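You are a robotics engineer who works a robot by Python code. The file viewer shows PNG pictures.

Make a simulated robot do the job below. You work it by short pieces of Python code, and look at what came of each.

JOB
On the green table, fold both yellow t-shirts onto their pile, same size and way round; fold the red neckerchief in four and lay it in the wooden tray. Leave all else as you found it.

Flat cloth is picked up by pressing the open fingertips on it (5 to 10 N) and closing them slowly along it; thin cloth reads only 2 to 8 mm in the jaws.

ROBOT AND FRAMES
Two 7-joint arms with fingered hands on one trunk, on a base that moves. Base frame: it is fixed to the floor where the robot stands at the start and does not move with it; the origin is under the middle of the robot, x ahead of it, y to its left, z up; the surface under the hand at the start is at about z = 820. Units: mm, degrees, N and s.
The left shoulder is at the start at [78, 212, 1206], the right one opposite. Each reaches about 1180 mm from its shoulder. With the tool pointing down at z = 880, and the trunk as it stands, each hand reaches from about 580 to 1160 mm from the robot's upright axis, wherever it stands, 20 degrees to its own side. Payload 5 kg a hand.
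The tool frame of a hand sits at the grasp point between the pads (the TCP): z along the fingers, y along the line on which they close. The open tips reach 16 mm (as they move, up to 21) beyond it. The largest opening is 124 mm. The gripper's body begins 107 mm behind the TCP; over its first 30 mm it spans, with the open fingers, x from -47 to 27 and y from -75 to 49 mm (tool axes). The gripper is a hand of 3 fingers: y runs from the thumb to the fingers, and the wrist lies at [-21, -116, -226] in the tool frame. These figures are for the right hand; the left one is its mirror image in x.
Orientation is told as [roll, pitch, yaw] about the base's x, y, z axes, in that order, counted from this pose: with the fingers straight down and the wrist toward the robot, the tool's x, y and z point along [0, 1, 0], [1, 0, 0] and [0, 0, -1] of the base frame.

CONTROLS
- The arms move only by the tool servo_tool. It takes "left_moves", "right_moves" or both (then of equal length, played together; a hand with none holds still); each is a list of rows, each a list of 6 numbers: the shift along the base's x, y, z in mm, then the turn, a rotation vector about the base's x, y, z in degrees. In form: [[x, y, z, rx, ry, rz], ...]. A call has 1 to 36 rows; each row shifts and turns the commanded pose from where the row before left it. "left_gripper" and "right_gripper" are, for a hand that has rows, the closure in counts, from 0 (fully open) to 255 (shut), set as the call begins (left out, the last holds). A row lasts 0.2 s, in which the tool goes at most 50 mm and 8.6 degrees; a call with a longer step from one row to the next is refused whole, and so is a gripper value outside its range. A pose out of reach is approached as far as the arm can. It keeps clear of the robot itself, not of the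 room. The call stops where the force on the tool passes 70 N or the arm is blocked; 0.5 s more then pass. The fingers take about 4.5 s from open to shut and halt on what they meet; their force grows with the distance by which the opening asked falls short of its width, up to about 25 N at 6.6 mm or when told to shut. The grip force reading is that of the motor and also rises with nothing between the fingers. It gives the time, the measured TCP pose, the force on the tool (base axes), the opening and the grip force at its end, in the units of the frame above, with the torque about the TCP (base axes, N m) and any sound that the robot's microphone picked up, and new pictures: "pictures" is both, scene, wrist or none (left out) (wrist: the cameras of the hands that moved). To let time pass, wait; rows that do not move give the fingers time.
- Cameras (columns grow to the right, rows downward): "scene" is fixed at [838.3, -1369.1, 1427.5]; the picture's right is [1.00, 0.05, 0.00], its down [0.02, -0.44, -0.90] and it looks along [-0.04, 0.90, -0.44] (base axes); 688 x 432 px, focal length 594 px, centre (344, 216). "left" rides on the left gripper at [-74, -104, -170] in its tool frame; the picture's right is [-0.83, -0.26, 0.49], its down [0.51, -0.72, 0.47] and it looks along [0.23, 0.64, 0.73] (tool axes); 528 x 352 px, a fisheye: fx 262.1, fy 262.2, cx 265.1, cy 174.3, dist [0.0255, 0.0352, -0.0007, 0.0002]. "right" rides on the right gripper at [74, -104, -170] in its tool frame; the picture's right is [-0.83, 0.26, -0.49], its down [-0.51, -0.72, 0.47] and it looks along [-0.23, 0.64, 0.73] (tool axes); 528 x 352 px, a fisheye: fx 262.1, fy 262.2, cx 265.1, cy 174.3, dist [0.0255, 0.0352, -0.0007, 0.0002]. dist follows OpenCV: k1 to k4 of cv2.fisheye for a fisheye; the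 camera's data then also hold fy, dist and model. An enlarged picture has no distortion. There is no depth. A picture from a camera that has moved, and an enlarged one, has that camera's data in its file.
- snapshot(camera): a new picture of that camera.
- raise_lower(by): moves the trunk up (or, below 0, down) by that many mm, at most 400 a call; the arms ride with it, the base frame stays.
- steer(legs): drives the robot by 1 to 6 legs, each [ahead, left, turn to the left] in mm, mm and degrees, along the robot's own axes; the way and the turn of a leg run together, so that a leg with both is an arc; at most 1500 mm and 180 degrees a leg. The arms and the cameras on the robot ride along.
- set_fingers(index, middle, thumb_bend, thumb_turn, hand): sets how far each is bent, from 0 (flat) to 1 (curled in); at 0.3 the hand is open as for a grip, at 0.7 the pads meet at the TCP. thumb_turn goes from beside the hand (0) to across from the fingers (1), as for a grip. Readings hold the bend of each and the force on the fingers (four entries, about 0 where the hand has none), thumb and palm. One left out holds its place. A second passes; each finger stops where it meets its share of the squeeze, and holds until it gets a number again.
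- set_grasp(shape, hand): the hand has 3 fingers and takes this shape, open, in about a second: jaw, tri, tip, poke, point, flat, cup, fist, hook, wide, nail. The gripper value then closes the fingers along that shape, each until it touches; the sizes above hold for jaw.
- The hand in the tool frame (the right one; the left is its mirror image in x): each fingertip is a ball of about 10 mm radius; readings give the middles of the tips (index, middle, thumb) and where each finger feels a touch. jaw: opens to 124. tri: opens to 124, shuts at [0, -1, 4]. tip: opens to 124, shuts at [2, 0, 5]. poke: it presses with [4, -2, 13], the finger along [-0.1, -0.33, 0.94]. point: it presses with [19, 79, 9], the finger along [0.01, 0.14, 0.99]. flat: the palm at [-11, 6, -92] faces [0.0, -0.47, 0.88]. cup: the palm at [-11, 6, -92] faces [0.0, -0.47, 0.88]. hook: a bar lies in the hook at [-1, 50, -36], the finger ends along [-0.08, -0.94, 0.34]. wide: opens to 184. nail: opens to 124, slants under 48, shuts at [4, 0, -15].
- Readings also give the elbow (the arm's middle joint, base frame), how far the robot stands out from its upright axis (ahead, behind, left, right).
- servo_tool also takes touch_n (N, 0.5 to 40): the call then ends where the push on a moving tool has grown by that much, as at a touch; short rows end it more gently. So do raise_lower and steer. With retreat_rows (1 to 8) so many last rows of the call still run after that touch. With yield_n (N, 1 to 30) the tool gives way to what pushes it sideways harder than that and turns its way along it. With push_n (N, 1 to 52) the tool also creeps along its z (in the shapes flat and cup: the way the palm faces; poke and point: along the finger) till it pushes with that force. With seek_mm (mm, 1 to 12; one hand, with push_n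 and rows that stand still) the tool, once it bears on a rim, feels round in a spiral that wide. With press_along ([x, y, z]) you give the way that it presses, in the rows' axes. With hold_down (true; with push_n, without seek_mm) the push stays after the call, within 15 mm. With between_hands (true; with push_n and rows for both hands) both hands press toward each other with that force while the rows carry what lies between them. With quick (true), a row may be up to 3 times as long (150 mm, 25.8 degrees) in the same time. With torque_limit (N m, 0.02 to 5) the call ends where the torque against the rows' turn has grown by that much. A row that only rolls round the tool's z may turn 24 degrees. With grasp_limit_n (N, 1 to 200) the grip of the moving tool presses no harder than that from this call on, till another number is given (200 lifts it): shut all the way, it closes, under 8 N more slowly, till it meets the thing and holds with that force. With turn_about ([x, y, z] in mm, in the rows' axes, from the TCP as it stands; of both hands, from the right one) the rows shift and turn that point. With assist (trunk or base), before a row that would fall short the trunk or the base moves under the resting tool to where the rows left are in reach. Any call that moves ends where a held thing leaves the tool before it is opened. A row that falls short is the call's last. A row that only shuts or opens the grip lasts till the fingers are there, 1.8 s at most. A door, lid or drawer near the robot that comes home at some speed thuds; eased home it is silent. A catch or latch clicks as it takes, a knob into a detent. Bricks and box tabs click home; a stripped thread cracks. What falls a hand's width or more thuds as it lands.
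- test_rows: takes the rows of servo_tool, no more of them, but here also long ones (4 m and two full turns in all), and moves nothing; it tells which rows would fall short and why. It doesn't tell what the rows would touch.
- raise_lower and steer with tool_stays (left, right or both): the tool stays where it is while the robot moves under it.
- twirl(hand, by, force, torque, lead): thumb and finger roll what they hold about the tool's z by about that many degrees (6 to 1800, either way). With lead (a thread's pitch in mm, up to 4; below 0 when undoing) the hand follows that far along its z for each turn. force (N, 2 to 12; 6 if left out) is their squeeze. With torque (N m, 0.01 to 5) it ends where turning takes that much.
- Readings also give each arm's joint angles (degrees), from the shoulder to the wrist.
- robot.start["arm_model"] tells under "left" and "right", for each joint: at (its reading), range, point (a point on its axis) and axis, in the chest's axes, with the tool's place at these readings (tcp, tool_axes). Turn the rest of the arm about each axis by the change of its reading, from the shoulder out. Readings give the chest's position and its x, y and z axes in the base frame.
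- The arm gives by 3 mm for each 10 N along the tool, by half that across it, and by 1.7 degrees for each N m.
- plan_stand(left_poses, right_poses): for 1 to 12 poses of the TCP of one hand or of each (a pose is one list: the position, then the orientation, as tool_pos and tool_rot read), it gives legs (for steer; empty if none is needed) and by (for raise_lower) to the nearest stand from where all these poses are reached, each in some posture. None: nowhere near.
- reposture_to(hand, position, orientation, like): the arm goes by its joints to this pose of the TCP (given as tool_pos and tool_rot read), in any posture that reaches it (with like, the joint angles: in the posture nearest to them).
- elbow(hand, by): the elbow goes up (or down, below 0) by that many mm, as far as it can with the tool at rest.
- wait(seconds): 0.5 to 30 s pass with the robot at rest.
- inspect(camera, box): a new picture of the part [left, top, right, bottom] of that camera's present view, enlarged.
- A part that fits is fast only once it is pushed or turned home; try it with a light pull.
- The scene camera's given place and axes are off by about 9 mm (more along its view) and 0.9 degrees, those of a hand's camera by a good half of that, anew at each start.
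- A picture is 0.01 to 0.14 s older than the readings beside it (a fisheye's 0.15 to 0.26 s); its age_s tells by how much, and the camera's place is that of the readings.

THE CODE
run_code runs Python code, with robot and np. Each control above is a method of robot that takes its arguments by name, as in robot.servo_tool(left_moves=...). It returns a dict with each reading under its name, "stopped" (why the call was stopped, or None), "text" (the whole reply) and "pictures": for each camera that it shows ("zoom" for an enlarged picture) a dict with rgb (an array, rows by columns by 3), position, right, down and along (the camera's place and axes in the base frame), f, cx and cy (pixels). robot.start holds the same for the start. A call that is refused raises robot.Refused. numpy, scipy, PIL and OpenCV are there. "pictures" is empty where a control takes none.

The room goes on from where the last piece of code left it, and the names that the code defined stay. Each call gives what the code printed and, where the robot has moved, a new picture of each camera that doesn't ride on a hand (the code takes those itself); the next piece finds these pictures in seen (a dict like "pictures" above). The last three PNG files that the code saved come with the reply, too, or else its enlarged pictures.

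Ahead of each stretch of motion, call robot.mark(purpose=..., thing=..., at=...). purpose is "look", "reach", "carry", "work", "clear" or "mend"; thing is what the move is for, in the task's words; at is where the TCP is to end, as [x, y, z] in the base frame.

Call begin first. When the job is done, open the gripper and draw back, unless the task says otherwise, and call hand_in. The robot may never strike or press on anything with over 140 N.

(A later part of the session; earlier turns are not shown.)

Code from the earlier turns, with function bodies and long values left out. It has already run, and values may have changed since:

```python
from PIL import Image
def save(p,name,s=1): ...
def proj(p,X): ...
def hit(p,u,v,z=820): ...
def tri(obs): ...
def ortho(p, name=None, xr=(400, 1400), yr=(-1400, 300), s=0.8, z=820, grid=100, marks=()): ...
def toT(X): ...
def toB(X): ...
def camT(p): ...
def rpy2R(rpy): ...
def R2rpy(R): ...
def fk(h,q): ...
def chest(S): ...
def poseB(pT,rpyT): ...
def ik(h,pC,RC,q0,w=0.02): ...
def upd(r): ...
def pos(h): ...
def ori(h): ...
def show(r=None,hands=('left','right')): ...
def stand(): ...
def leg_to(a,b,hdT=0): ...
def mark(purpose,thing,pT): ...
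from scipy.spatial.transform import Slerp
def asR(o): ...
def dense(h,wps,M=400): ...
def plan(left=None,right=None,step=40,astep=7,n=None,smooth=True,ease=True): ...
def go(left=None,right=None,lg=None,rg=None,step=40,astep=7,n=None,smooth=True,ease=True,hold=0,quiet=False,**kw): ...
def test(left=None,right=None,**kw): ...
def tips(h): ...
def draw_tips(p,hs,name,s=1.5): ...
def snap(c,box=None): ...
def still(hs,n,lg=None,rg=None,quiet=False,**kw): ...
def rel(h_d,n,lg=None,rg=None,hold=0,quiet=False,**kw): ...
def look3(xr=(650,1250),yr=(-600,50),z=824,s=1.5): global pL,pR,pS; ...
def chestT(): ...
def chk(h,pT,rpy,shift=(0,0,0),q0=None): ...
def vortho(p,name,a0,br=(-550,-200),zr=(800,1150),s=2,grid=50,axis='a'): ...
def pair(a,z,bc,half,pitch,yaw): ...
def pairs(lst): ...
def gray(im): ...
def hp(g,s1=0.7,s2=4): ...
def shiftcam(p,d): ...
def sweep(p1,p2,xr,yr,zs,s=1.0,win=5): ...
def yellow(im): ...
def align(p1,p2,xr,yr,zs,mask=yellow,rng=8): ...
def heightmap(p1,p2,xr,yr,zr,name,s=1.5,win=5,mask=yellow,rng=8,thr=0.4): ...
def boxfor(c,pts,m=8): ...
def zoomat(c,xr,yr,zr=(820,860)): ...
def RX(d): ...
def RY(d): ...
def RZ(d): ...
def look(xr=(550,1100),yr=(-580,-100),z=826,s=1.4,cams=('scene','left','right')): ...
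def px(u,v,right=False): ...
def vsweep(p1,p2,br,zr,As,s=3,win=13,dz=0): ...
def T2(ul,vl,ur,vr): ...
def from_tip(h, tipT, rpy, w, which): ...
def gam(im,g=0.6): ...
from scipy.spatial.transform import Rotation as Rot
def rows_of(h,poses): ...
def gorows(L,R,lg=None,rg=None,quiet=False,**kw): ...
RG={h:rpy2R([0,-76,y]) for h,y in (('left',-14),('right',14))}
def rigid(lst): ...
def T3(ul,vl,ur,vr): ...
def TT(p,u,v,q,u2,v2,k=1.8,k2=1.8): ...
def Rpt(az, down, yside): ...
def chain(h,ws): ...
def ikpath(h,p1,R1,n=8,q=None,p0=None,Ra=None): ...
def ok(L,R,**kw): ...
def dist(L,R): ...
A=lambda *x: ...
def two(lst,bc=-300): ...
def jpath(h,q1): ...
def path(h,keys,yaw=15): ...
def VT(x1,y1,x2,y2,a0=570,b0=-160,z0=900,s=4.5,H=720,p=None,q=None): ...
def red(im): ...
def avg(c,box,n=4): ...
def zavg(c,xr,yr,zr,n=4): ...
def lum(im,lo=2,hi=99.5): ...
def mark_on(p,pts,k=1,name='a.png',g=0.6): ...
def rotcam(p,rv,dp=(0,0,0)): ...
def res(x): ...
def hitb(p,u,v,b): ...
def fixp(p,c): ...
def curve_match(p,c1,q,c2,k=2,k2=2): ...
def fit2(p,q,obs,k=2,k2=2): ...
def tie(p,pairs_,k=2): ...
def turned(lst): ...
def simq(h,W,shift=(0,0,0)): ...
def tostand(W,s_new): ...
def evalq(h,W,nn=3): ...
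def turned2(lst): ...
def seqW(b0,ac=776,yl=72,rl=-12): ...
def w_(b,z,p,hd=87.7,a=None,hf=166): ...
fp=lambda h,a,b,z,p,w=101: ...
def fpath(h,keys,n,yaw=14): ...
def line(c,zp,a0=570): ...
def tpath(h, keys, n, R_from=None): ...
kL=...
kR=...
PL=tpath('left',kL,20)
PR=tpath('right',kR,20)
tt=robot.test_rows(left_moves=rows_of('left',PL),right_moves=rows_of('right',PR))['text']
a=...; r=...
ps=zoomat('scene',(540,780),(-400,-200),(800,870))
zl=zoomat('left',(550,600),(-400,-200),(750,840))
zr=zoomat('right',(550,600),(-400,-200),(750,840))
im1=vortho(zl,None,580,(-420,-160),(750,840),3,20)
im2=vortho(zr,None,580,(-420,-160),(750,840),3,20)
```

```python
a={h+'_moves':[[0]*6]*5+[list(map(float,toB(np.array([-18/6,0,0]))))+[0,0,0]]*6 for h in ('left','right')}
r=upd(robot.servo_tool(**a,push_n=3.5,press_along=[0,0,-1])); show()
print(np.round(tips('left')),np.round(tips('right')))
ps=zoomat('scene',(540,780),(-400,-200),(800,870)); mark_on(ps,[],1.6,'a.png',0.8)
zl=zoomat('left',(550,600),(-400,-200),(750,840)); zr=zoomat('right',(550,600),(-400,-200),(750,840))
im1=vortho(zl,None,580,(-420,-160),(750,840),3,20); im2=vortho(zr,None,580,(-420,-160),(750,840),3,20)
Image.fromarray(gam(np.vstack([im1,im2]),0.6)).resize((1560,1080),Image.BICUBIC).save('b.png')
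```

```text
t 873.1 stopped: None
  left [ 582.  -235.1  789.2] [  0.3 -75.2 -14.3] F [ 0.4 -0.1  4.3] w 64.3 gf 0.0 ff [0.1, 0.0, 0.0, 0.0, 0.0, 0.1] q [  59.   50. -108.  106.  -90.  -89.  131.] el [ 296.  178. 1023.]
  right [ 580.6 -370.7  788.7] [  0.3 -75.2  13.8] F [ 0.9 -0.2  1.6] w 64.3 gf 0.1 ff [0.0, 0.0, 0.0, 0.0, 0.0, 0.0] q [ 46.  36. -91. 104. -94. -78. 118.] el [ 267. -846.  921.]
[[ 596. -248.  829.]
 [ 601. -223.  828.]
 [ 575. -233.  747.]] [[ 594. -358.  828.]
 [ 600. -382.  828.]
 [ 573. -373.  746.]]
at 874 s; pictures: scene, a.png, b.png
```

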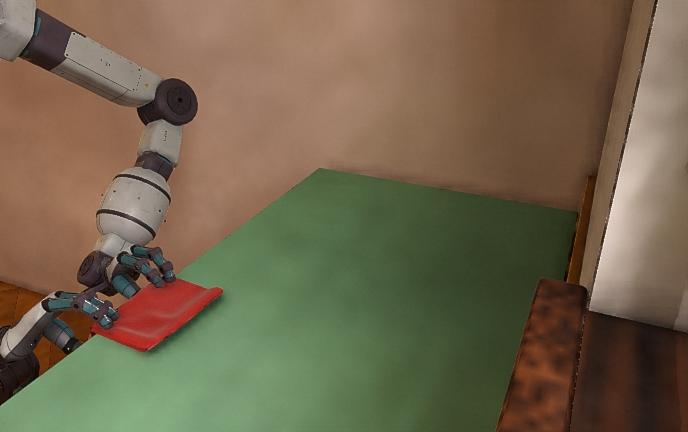

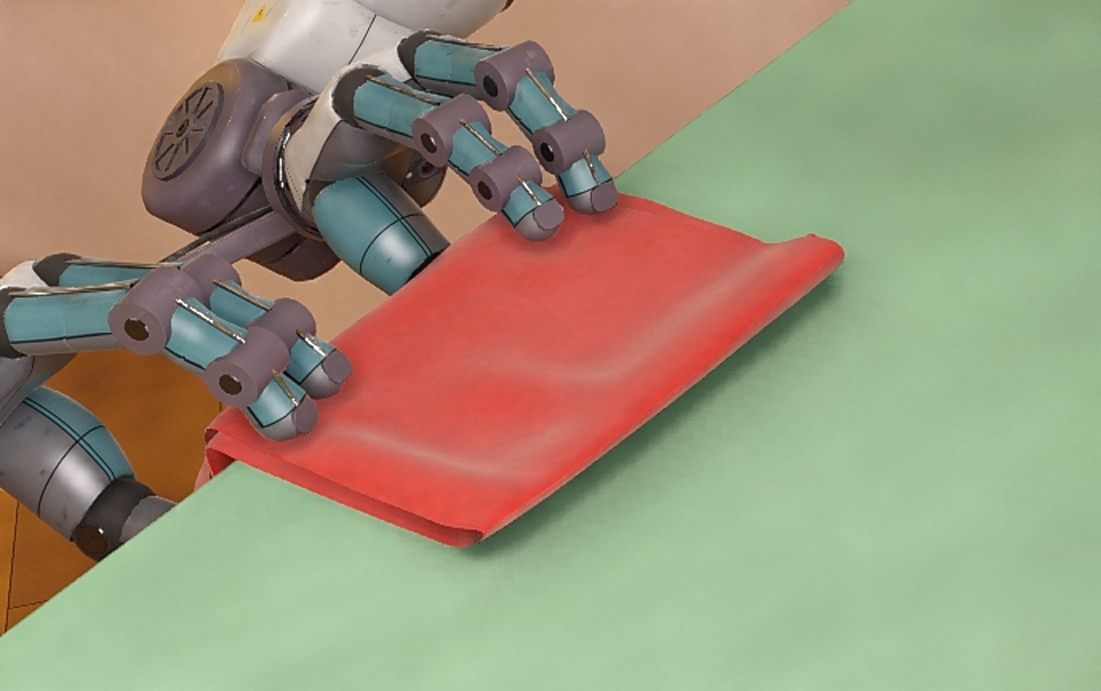

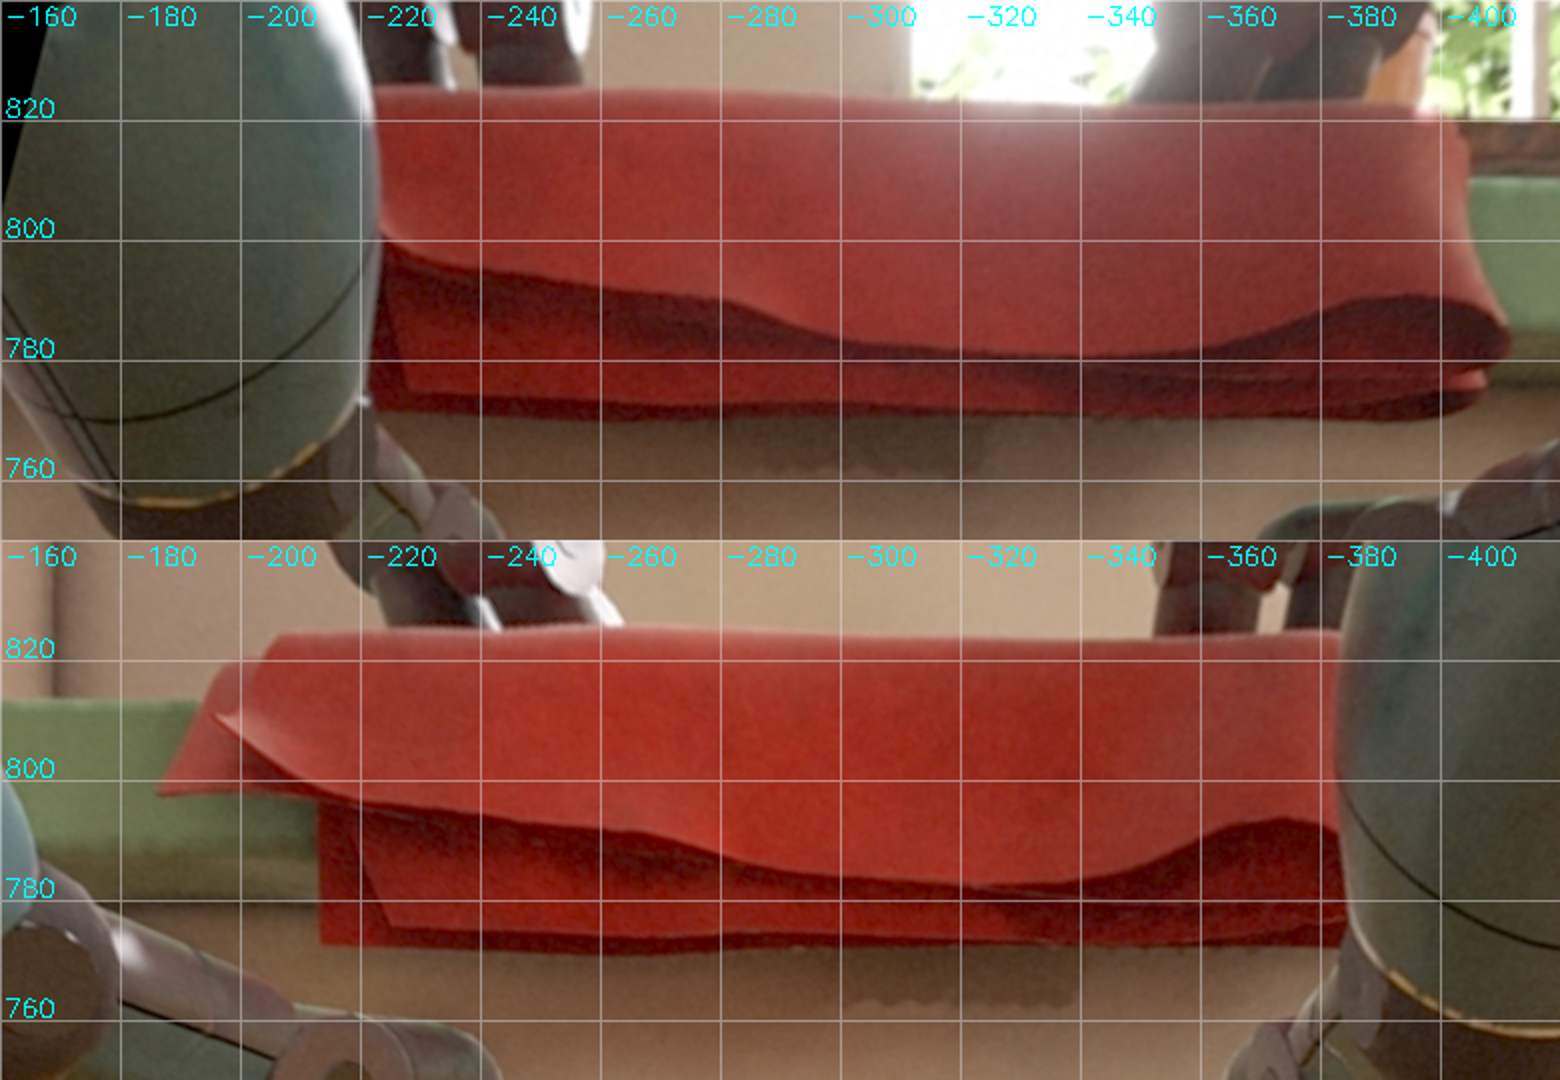

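```python
n=20; t=np.arange(1,n+1)/n
ks=[(0,574,747,-75,64),(0.12,577,750,-77,72),(0.22,584,751,-82,72),(0.33,598,752,-82,72),(0.42,598,762,-82,72),(0.5,596,769,-82,72),(0.64,581,774,-82,72),(0.76,569,784,-82,72),(0.88,561,796,-82,72),(1,559,806,-82,72)]
PL=path('left',[(f,a,-235,z,p,w) for f,a,z,p,w in ks],yaw=14); PR=path('right',[(f,a,-372,z,p,w) for f,a,z,p,w in ks],yaw=14)
tt=robot.test_rows(left_moves=rows_of('left',PL),right_moves=rows_of('right',PR))['text']; print(tt[:300].split('\n')[0])
if 'every row is in reach' in tt:
    mark('reach','red neckerchief',PR[-1][:3])
    gorows(PL,PR,lg=106,rg=106)
    print(np.round(tips('left')),np.round(tips('right')))
    ps=zoomat('scene',(520,740),(-400,-180),(770,860)); mark_on(ps,[],2,'a.png',0.8)
    z1=zoomat('left',(530,590),(-400,-320),(780,850)); z2=zoomat('right',(530,590),(-280,-190),(780,850)); Image.fromarray(gam(np.hstack([z1['rgb'],z2['rgb']]),0.6)).resize((1900,950),Image.BICUBIC).save('b.png')
```

```text
every row is in reach
t 878.7 stopped: None
  left [ 561.3 -235.8  850.5] [ -0.6 -81.5 -13.4] F [-1.1 -0.  -1. ] w 71.5 gf 0.1 ff [0.0, 0.1, 0.0, 0.0, 0.0, 0.1] q [  60.   53. -108.  112.  -96.  -92.  128.] el [ 290.  193. 1039.]
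  right [ 561.9 -371.3  851.7] [  0.6 -81.8  13.3] F [ 0.7 -0.2  0.7] w 71.6 gf 0.1 ff [0.1, 0.0, 0.0, 0.1, 0.0, 0.0] q [ 46.  38. -90. 109. -99. -80. 115.] el [ 265. -857.  928.]
[[ 571. -246.  896.]
 [ 576. -223.  895.]
 [ 558. -235.  803.]] [[ 571. -361.  897.]
 [ 577. -383.  896.]
 [ 558. -372.  804.]]
at 879 s; pictures: scene, a.png, b.png
```

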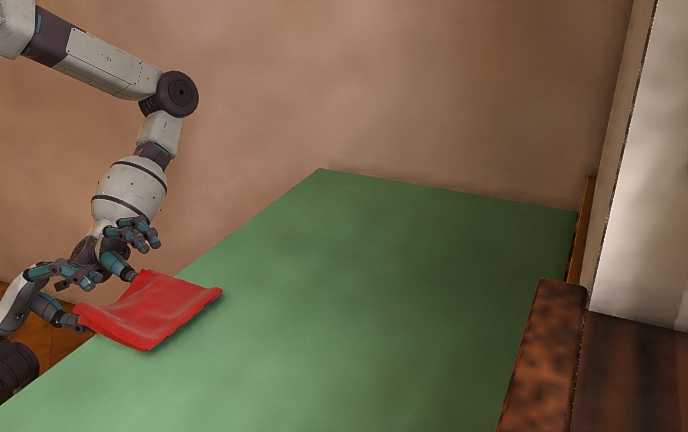

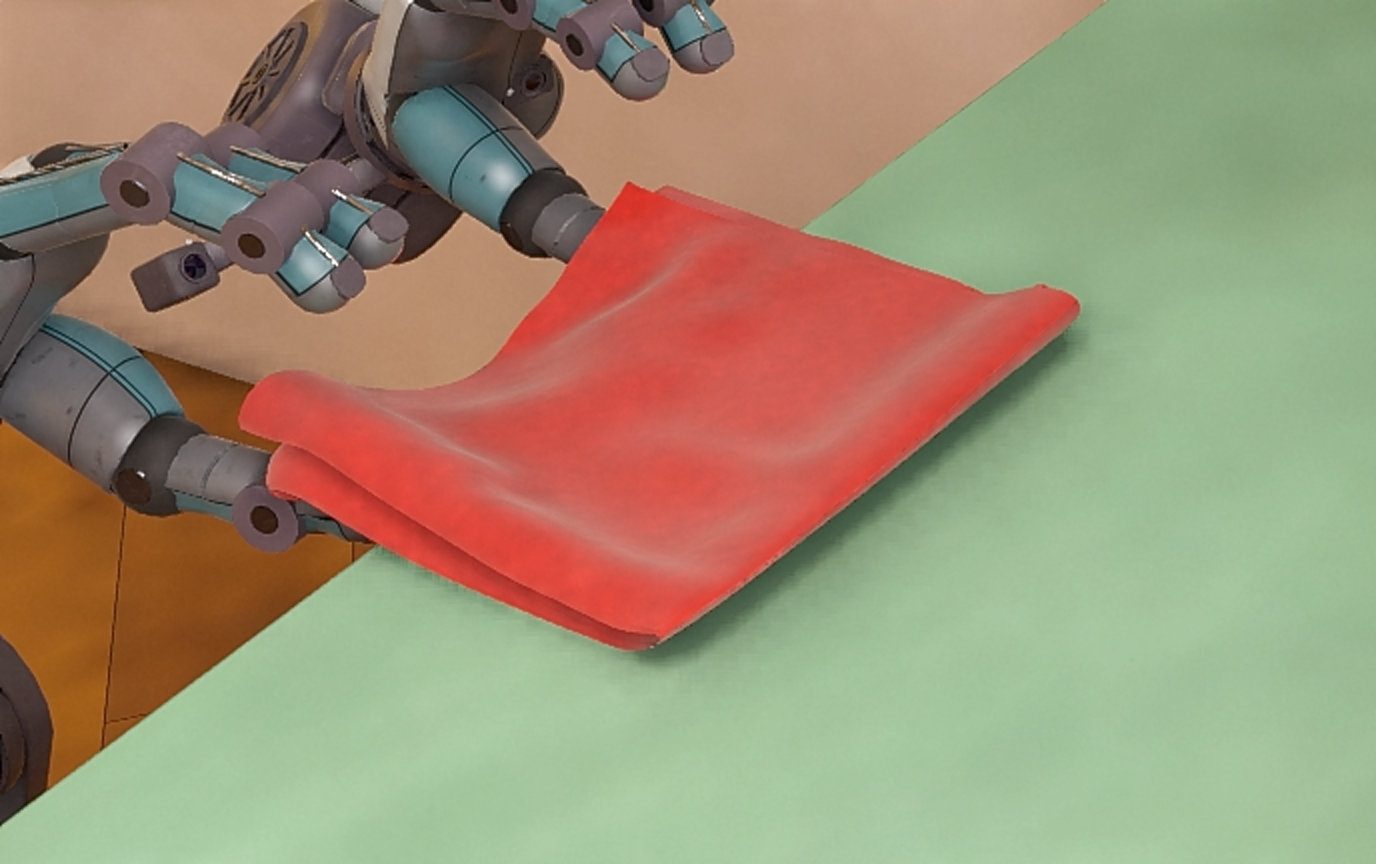

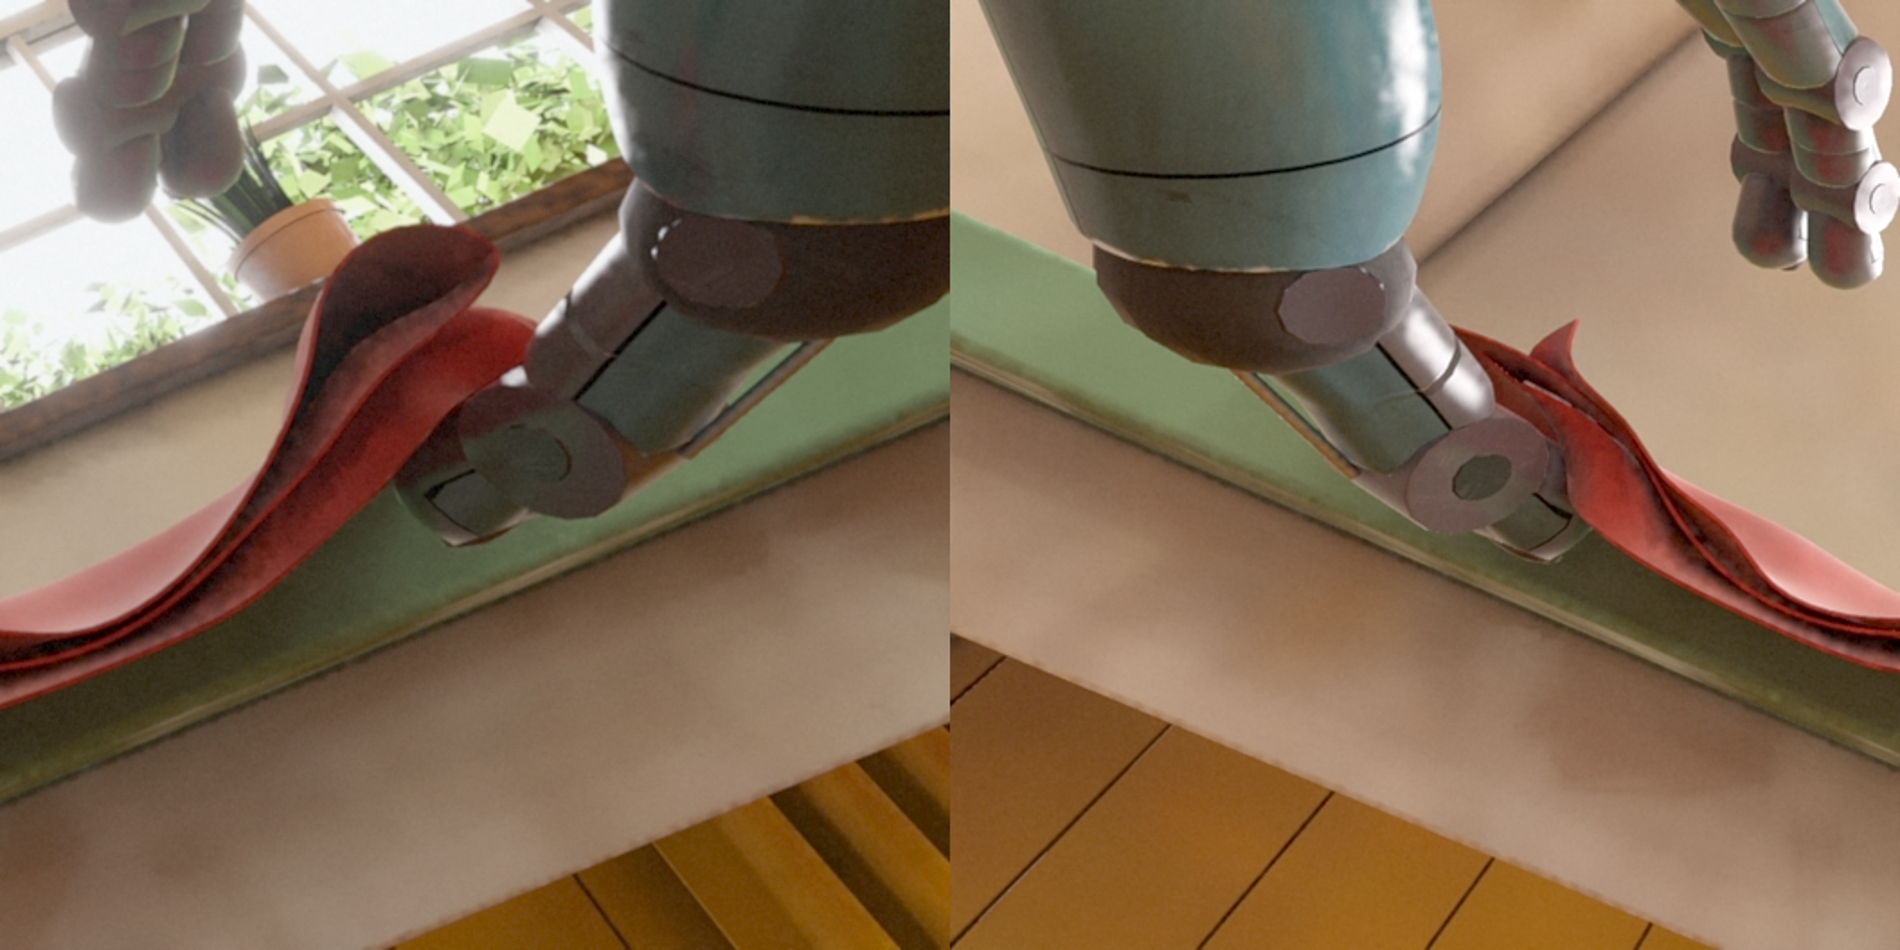

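```python
L=[[558,-237,823,0,-78,-14]]; R=[[558,-372,823,0,-78,14]]
if ok(L,R):
    mark('reach','red neckerchief',R[-1][:3])
    go(L,R,lg=255,rg=255,n=13,ease=False,hold=3,grasp_limit_n=16)
    print(np.round(tips('left')),np.round(tips('right')))
    ps=zoomat('scene',(520,740),(-400,-180),(770,860)); mark_on(ps,[],1.6,'a.png',0.8)
    z1=zoomat('left',(530,590),(-400,-320),(780,850)); z2=zoomat('right',(530,590),(-280,-190),(780,850)); Image.fromarray(gam(np.hstack([z1['rgb'],z2['rgb']]),0.6)).resize((1600,800),Image.BICUBIC).save('b.png')
```

```text
t 882.6 stopped: None
  left [ 557.7 -237.2  823.2] [ -1.8 -78.5 -12.3] F [-0.7 -0.2 -0.7] w 0.0 gf 16.2 ff [0.1, 0.0, 0.0, 0.0, 0.0, 0.0] q [  58.   52. -108.  110.  -94.  -91.  128.] el [ 287.  187. 1030.]
  right [ 558.1 -371.2  823. ] [ -0.9 -78.3  14.7] F [ 0.4 -0.4  0.8] w 0.0 gf 16.2 ff [0.1, 0.0, 0.1, 0.0, 0.1, 0.0] q [ 45.  37. -91. 108. -97. -80. 116.] el [ 260. -854.  925.]
[[ 561. -246.  826.]
 [ 566. -224.  826.]
 [ 559. -237.  809.]] [[ 563. -361.  828.]
 [ 569. -385.  827.]
 [ 561. -370.  809.]]
at 883 s; pictures: scene, a.png, b.png
```

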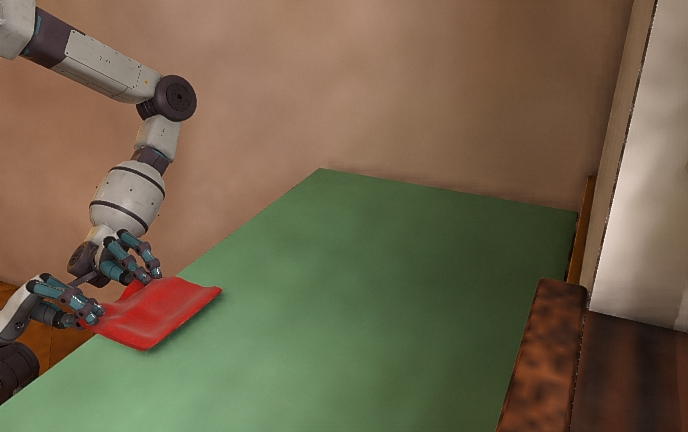

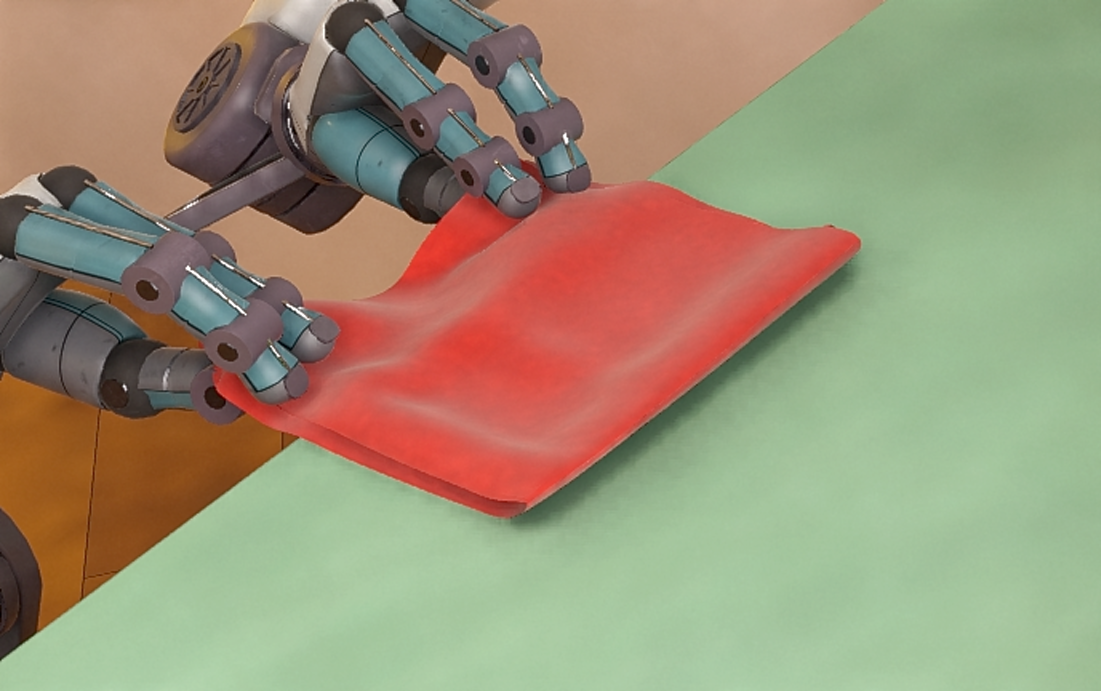

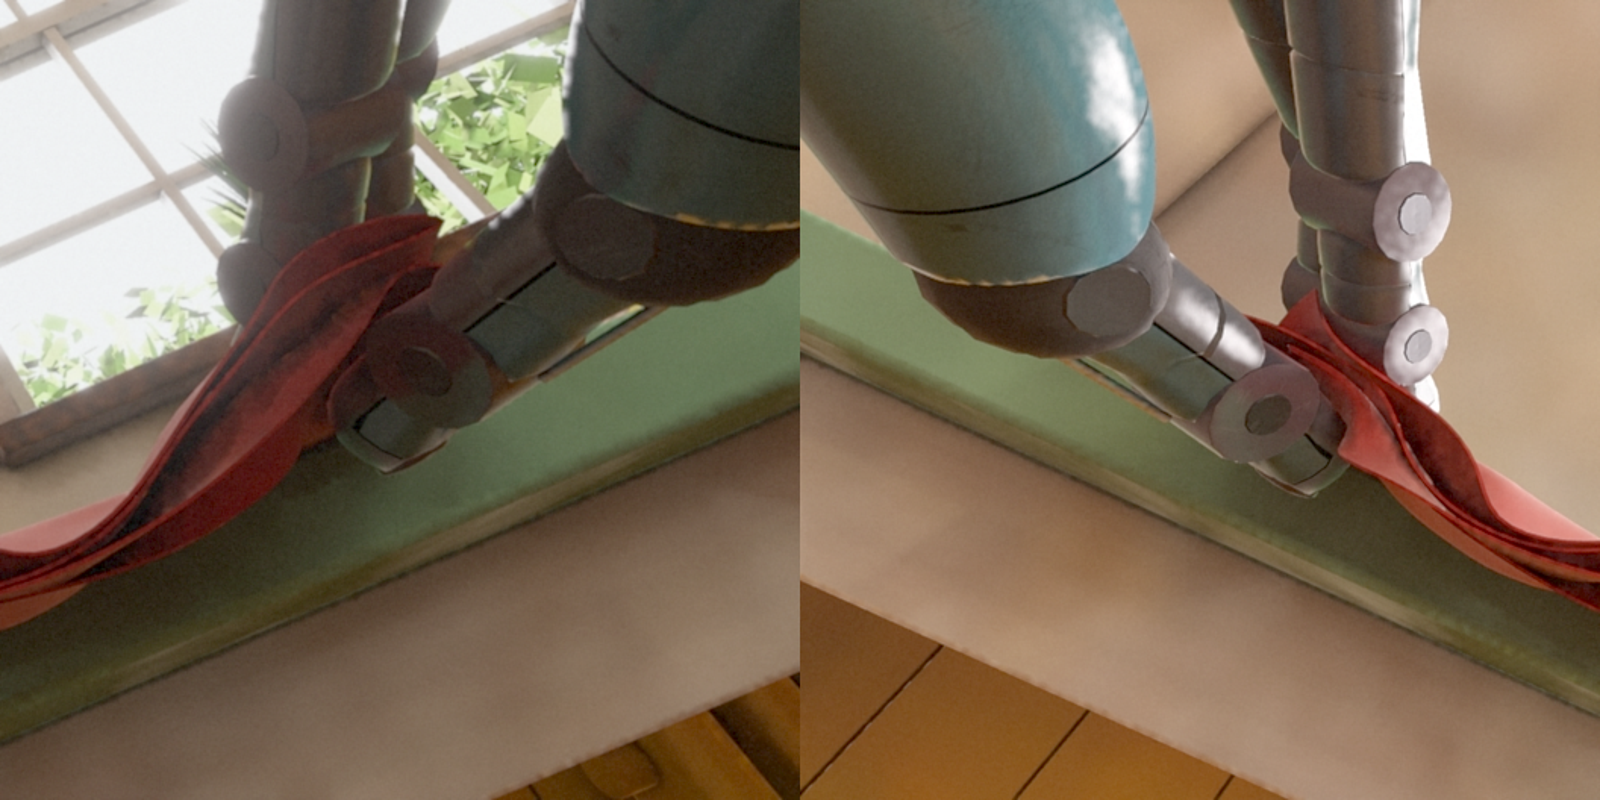

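```python
show()
print(stand())
pl=snap('left'); pr=snap('right'); ps=snap('scene')
im=Image.new('RGB',(1056,352)); im.paste(Image.fromarray(pl['rgb']),(0,0)); im.paste(Image.fromarray(pr['rgb']),(528,0)); im=im.resize((1584,528),Image.LANCZOS); im.save('hands.png')
save(ps,'scene.png',1.6)
```

```text
t 882.6 stopped: None
  left [ 557.7 -237.2  823.2] [ -1.8 -78.5 -12.3] F [-0.7 -0.2 -0.7] w 0.0 gf 16.2 ff [0.1, 0.0, 0.0, 0.0, 0.0, 0.0] q [  58.   52. -108.  110.  -94.  -91.  128.] el [ 287.  187. 1030.]
  right [ 558.1 -371.2  823. ] [ -0.9 -78.3  14.7] F [ 0.4 -0.4  0.8] w 0.0 gf 16.2 ff [0.1, 0.0, 0.1, 0.0, 0.1, 0.0] q [ 45.  37. -91. 108. -97. -80. 116.] el [ 260. -854.  925.]
[ 4.66212033e+01 -3.83672977e+02  1.00000000e-01]
at 883 s; pictures: hands.png, scene.png
```

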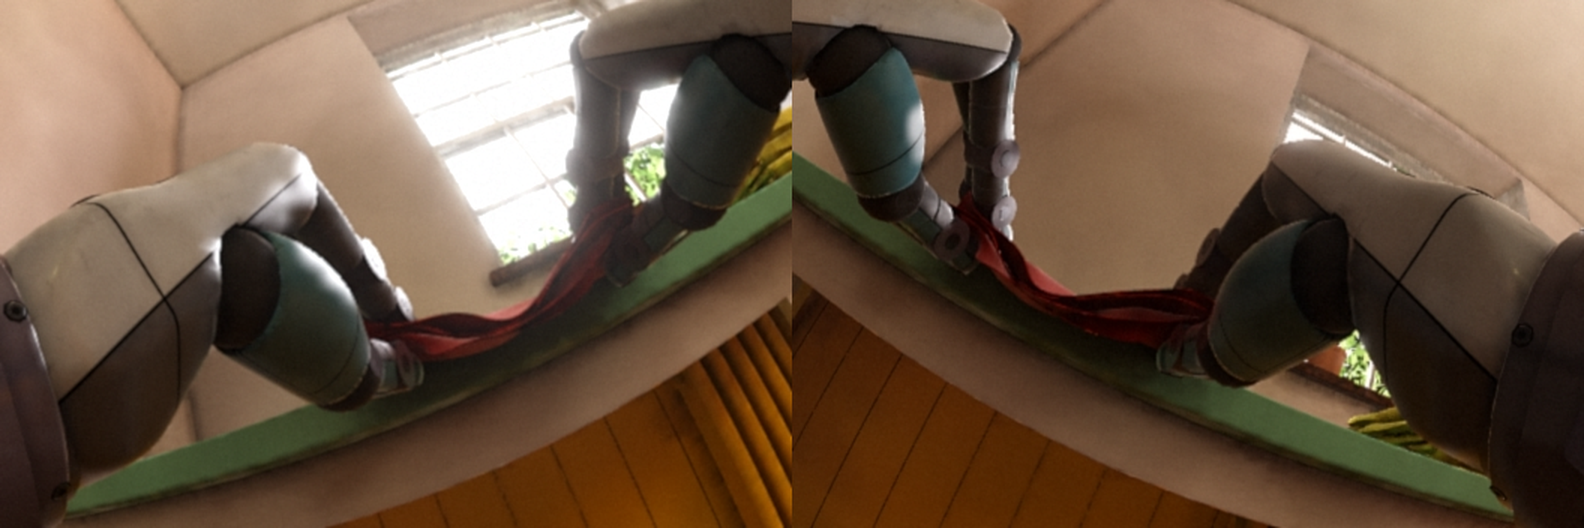

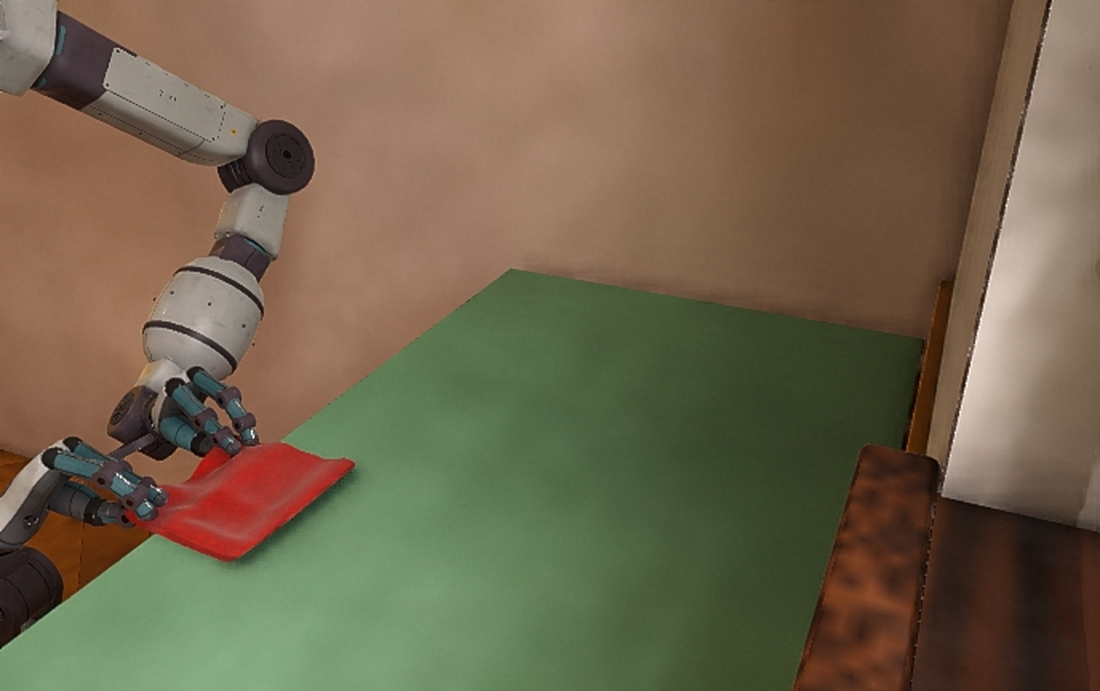

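```python
TC=A(1105,-779,0); THD=-10.
def trayW(lst,TC=None,THD=None):
    TC_=globals()['TC'] if TC is None else TC; H_=globals()['THD'] if THD is None else THD
    out=[]
    for u,v,z,pi,hf in lst:
        c=TC_+RZ(H_)@A(u,v,0); out.append((c[0],c[1],z,pi,H_,hf))
    return rigid(out)
liftL,liftR=rigid([(580,-304,880,-66,0,67.5),(650,-308,975,-45,0,68),(700,-340,1070,-32,0,68),(715,-384,1115,-30,0,68)])
for h,W in (('left',liftL),('right',liftR)):
    print(h,evalq(h,W))
print('ok lift',ok(liftL,liftR))
layL,layR=trayW([(-130,0,1110,-30,68),(40,0,1060,-30,68),(70,0,985,-30,68),(20,0,915,-28,68),(-52,0,860,-25,68),(-85,0,895,-25,68),(-130,0,1020,-20,68)])
def simfull(h,W):
    q=None; p0=pos(h); Ra=asR(ori(h)); c0,Rc=chestT(); out=[]
    for p,R_ in W:
        sl=Slerp([0,1],Rot.from_matrix([Ra,asR(R_)]))
        for u in np.linspace(1/3,1,3): c=chk(h,p0+(np.array(p)-p0)*u,sl(u).as_matrix(),q0=q); q=c[0]
        out.append(c); p0=np.array(p,float); Ra=asR(R_)
    return out
for st in [(150,-610,-10),(100,-602,-10),(190,-618,-10)]:
    print(st)
    for h,W0,W in (('left',liftL,layL),('right',liftR,layR)):
        o=simfull(h,W0+tostand(W,st))
        for c in o[3:]: print('  ',h,c)
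```

```text
left (0, np.float64(7.0), [[64.0, 59.0, -106.0, 125.0, -79.0, -79.0, 123.0], [81.0, 65.0, -99.0, 137.0, -35.0, -64.0, 109.0], [99.0, 61.0, -93.0, 137.0, 6.0, -64.0, 96.0], [105.0, 54.0, -90.0, 136.0, 16.0, -69.0, 93.0]])
right (0, np.float64(8.0), [[48.0, 41.0, -88.0, 122.0, -78.0, -73.0, 105.0], [63.0, 43.0, -78.0, 134.0, -32.0, -73.0, 88.0], [77.0, 46.0, -68.0, 136.0, 5.0, -75.0, 80.0], [81.0, 51.0, -64.0, 136.0, 16.0, -73.0, 77.0]])
ok lift True
(150, -610, -10)
   left ([105.0, 54.0, -90.0, 136.0, 16.0, -69.0, 93.0], 0.0, 0.0, [412.0, 196.0, 1256.0])
   left ([106.0, 46.0, -90.0, 110.0, 21.0, -53.0, 87.0], 0.0, 0.0, [461.0, 149.0, 1261.0])
   left ([105.0, 33.0, -93.0, 78.0, 24.0, -35.0, 81.0], 0.0, 0.0, [523.0, 58.0, 1245.0])
   left ([100.0, 28.0, -93.0, 68.0, 19.0, -28.0, 83.0], 0.0, 0.0, [533.0, 24.0, 1204.0])
   left ([94.0, 31.0, -91.0, 75.0, 11.0, -31.0, 88.0], 0.0, 0.0, [512.0, 45.0, 1162.0])
   left ([89.0, 35.0, -90.0, 84.0, 6.0, -37.0, 92.0], 0.0, 0.0, [482.0, 76.0, 1132.0])
   left ([91.0, 39.0, -91.0, 93.0, 8.0, -41.0, 92.0], 0.0, 0.0, [473.0, 102.0, 1152.0])
   left ([103.0, 44.0, -92.0, 105.0, 28.0, -51.0, 84.0], 0.0, 0.0, [469.0, 135.0, 1234.0])
   right ([81.0, 51.0, -64.0, 136.0, 16.0, -73.0, 77.0], 0.0, 0.0, [388.0, -946.0, 1144.0])
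   right ([86.0, 43.0, -64.0, 110.0, 21.0, -58.0, 68.0], 0.0, 0.0, [445.0, -894.0, 1148.0])
   right ([90.0, 30.0, -67.0, 78.0, 25.0, -40.0, 58.0], 0.0, 0.0, [506.0, -805.0, 1148.0])
   right ([87.0, 26.0, -67.0, 68.0, 22.0, -32.0, 58.0], 0.0, 0.0, [511.0, -772.0, 1119.0])
   right ([79.0, 28.0, -66.0, 74.0, 15.0, -34.0, 63.0], 0.0, 0.0, [479.0, -791.0, 1074.0])
   right ([72.0, 32.0, -65.0, 84.0, 11.0, -38.0, 67.0], 0.0, 0.0, [438.0, -820.0, 1039.0])
   right ([72.0, 36.0, -64.0, 93.0, 12.0, -44.0, 67.0], 0.0, 0.0, [426.0, -845.0, 1047.0])
   right ([81.0, 40.0, -63.0, 105.0, 27.0, -58.0, 64.0], 0.0, 0.0, [441.0, -878.0, 1112.0])
(100, -602, -10)
   left ([105.0, 54.0, -90.0, 136.0, 16.0, -69.0, 93.0], 0.0, 0.0, [412.0, 196.0, 1256.0])
   left ([107.0, 43.0, -90.0, 102.0, 23.0, -48.0, 84.0], 0.0, 0.0, [479.0, 129.0, 1263.0])
   left ([106.0, 27.0, -94.0, 67.0, 30.0, -29.0, 75.0], 0.0, 0.0, [543.0, 18.0, 1249.0])
   left ([101.0, 22.0, -93.0, 54.0, 26.0, -21.0, 76.0], 0.0, 0.0, [552.0, -25.0, 1206.0])
   left ([94.0, 26.0, -89.0, 63.0, 17.0, -25.0, 81.0], 0.0, 0.0, [530.0, 5.0, 1159.0])
   left ([88.0, 31.0, -87.0, 74.0, 11.0, -31.0, 85.0], 0.0, 0.0, [499.0, 44.0, 1125.0])
   left ([90.0, 35.0, -87.0, 83.0, 12.0, -37.0, 85.0], 0.0, 0.0, [487.0, 74.0, 1140.0])
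   left ([101.0, 40.0, -88.0, 96.0, 31.0, -47.0, 77.0], 0.0, 0.0, [485.0, 113.0, 1221.0])
   right ([81.0, 51.0, -64.0, 136.0, 16.0, -73.0, 77.0], 0.0, 0.0, [388.0, -946.0, 1144.0])
   right ([88.0, 40.0, -65.0, 102.0, 23.0, -54.0, 66.0], 0.0, 0.0, [465.0, -873.0, 1153.0])
   right ([93.0, 25.0, -68.0, 66.0, 30.0, -35.0, 53.0], 0.0, 0.0, [529.0, -767.0, 1164.0])
   right ([91.0, 20.0, -69.0, 54.0, 29.0, -26.0, 51.0], 0.0, 0.0, [536.0, -726.0, 1140.0])
   right ([83.0, 23.0, -66.0, 62.0, 21.0, -29.0, 57.0], 0.0, 0.0, [505.0, -751.0, 1088.0])
   right ([75.0, 28.0, -64.0, 74.0, 15.0, -34.0, 62.0], 0.0, 0.0, [464.0, -787.0, 1047.0])
   right ([75.0, 32.0, -63.0, 83.0, 15.0, -40.0, 63.0], 0.0, 0.0, [451.0, -815.0, 1052.0])
   right ([83.0, 37.0, -62.0, 96.0, 29.0, -55.0, 59.0], 0.0, 0.0, [462.0, -852.0, 1112.0])
(190, -618, -10)
   left ([105.0, 54.0, -90.0, 136.0, 16.0, -69.0, 93.0], 0.0, 0.0, [412.0, 196.0, 1256.0])
   left ([106.0, 48.0, -90.0, 117.0, 19.0, -57.0, 88.0], 0.0, 0.0, [447.0, 164.0, 1258.0])
   left ([104.0, 36.0, -92.0, 87.0, 21.0, -39.0, 83.0], 0.0, 0.0, [507.0, 85.0, 1241.0])
   left ([99.0, 32.0, -91.0, 78.0, 15.0, -33.0, 86.0], 0.0, 0.0, [516.0, 56.0, 1198.0])
   left ([92.0, 35.0, -90.0, 83.0, 8.0, -36.0, 90.0], 0.0, 0.0, [494.0, 73.0, 1158.0])
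   left ([87.0, 38.0, -90.0, 91.0, 4.0, -41.0, 93.0], 0.0, 0.0, [465.0, 99.0, 1129.0])
   left ([89.0, 42.0, -90.0, 99.0, 6.0, -45.0, 93.0], 0.0, 0.0, [455.0, 122.0, 1145.0])
   left ([101.0, 46.0, -91.0, 111.0, 26.0, -54.0, 85.0], 0.0, 0.0, [454.0, 152.0, 1227.0])
   right ([81.0, 51.0, -64.0, 136.0, 16.0, -73.0, 77.0], 0.0, 0.0, [388.0, -946.0, 1144.0])
   right ([85.0, 45.0, -64.0, 117.0, 20.0, -61.0, 71.0], 0.0, 0.0, [430.0, -909.0, 1146.0])
   right ([88.0, 34.0, -67.0, 87.0, 23.0, -44.0, 63.0], 0.0, 0.0, [489.0, -831.0, 1143.0])
   right ([85.0, 30.0, -67.0, 77.0, 18.0, -37.0, 63.0], 0.0, 0.0, [492.0, -802.0, 1110.0])
   right ([78.0, 32.0, -67.0, 83.0, 12.0, -38.0, 67.0], 0.0, 0.0, [460.0, -819.0, 1070.0])
   right ([71.0, 36.0, -67.0, 91.0, 8.0, -41.0, 72.0], 0.0, 0.0, [421.0, -845.0, 1041.0])
   right ([72.0, 39.0, -66.0, 99.0, 9.0, -47.0, 72.0], 0.0, 0.0, [411.0, -868.0, 1052.0])
   right ([80.0, 43.0, -64.0, 111.0, 25.0, -61.0, 67.0], 0.0, 0.0, [426.0, -896.0, 1113.0])
at 883 s; pictures: scene
```

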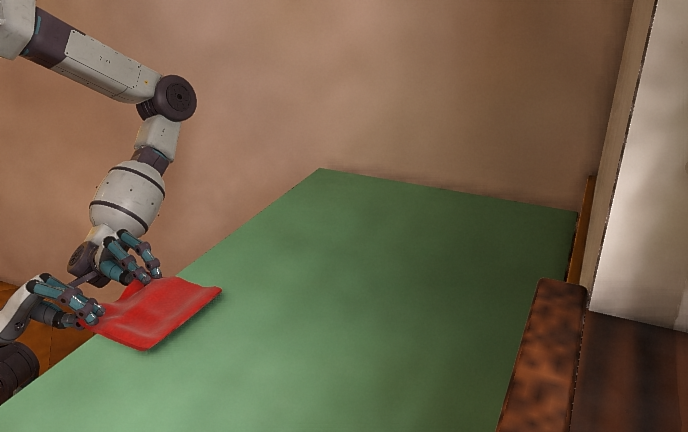

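```python
liftL,liftR=rigid([(566,-304,852,-72,0,67.5),(596,-304,900,-61,0,68),(665,-308,975,-44,0,68),(725,-340,1065,-32,0,68),(750,-384,1115,-30,0,68)])
for h,W in (('left',liftL),('right',liftR)):
    print(h,evalq(h,W))
if ok(liftL,liftR,step=30,astep=5):
    mark('carry','red neckerchief',(750,-384,1115))
    go(liftL,liftR,step=30,astep=5)
    pl=snap('left'); pr=snap('right'); ps=snap('scene')
    im=Image.new('RGB',(1056,352)); im.paste(Image.fromarray(pl['rgb']),(0,0)); im.paste(Image.fromarray(pr['rgb']),(528,0)); im=im.resize((1584,528),Image.LANCZOS); im.save('hands.png')
    pz=zoomat('scene',(600,900),(-500,-260),(900,1200)); save(pz,'z.png',1.4)
```

```text
left (0, np.float64(8.0), [[61.0, 56.0, -108.0, 118.0, -87.0, -85.0, 125.0], [67.0, 61.0, -105.0, 129.0, -71.0, -75.0, 120.0], [83.0, 64.0, -99.0, 136.0, -32.0, -63.0, 109.0], [100.0, 59.0, -94.0, 134.0, 6.0, -62.0, 96.0], [106.0, 53.0, -91.0, 131.0, 17.0, -66.0, 93.0]])
right (0, np.float64(11.0), [[46.0, 40.0, -90.0, 116.0, -88.0, -76.0, 110.0], [51.0, 42.0, -85.0, 126.0, -68.0, -71.0, 100.0], [64.0, 43.0, -77.0, 133.0, -29.0, -72.0, 87.0], [78.0, 45.0, -68.0, 132.0, 5.0, -73.0, 80.0], [83.0, 50.0, -64.0, 131.0, 18.0, -69.0, 76.0]])
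t 886.8 stopped: None
  left [ 750.2 -316.4 1115.1] [-11.5 -30.2  -4.1] F [-1.1 -0.7 -0.7] w 0.0 gf 16.1 ff [0.0, 0.0, 0.0, 0.0, 0.0, 0.0] q [105.  53. -90. 131.  17. -66.  92.] el [ 421.  189. 1257.]
  right [ 750.4 -452.7 1114.4] [ 12.  -30.2   3.5] F [0.3 0.  0.1] w 0.0 gf 15.4 ff [0.0, 0.0, 0.0, 0.0, 0.1, 0.0] q [ 81.  50. -62. 131.  18. -70.  75.] el [ 397. -938. 1137.]
at 888 s; pictures: scene, hands.png, z.png
```

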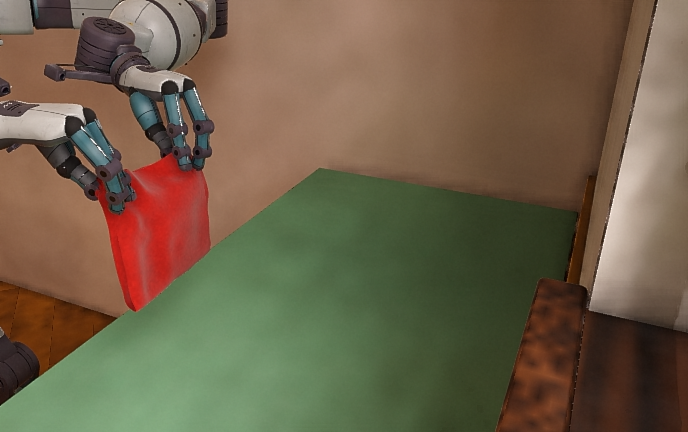

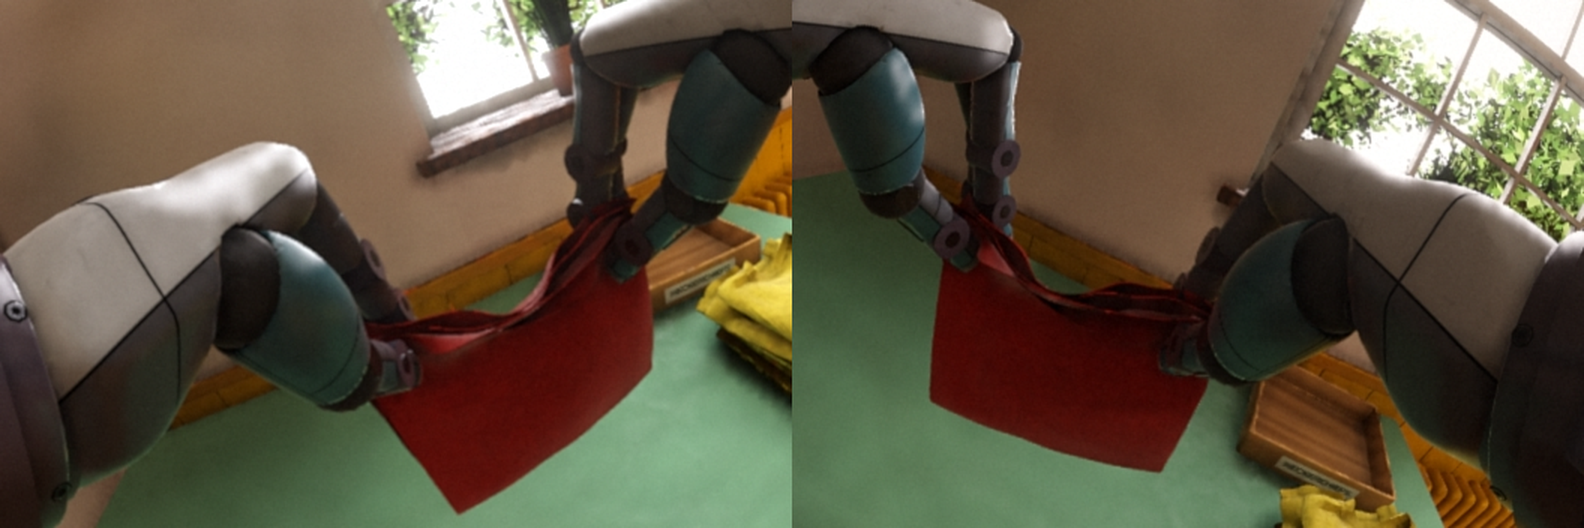

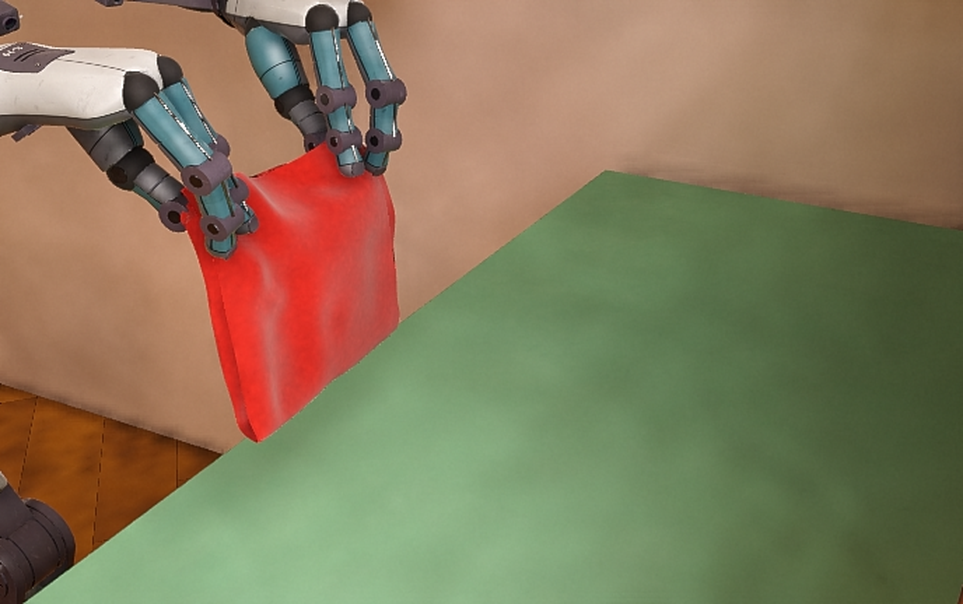

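```python
print(tri([(pl,306,343),(pr,93,266)]) if 0 else '')
```

```text
at 888 s; pictures: none, as the robot has not moved
```

```python
print(tri([(pl,306,343),(pr,93,266)]), tri([(pl,435,245),(pr,247,314)]))
TRIM=[(1000,-628,863),(955,-885,863),(1210,-930,863),(1255,-672,863)]
pz=snap('right',(285,230,435,352)); print(pz['rgb'].shape)
mark_on(pz,TRIM,k=1.5,name='tray.png',g=0.7)
```

```text
(array([ 746.40075652, -298.58399143,  955.49612516]), [3.5, 3.5]) (array([ 768.49574891, -486.48091883,  977.78463207]), [3.5, 3.5])
(528, 528, 3)
at 888 s; pictures: tray.png
```

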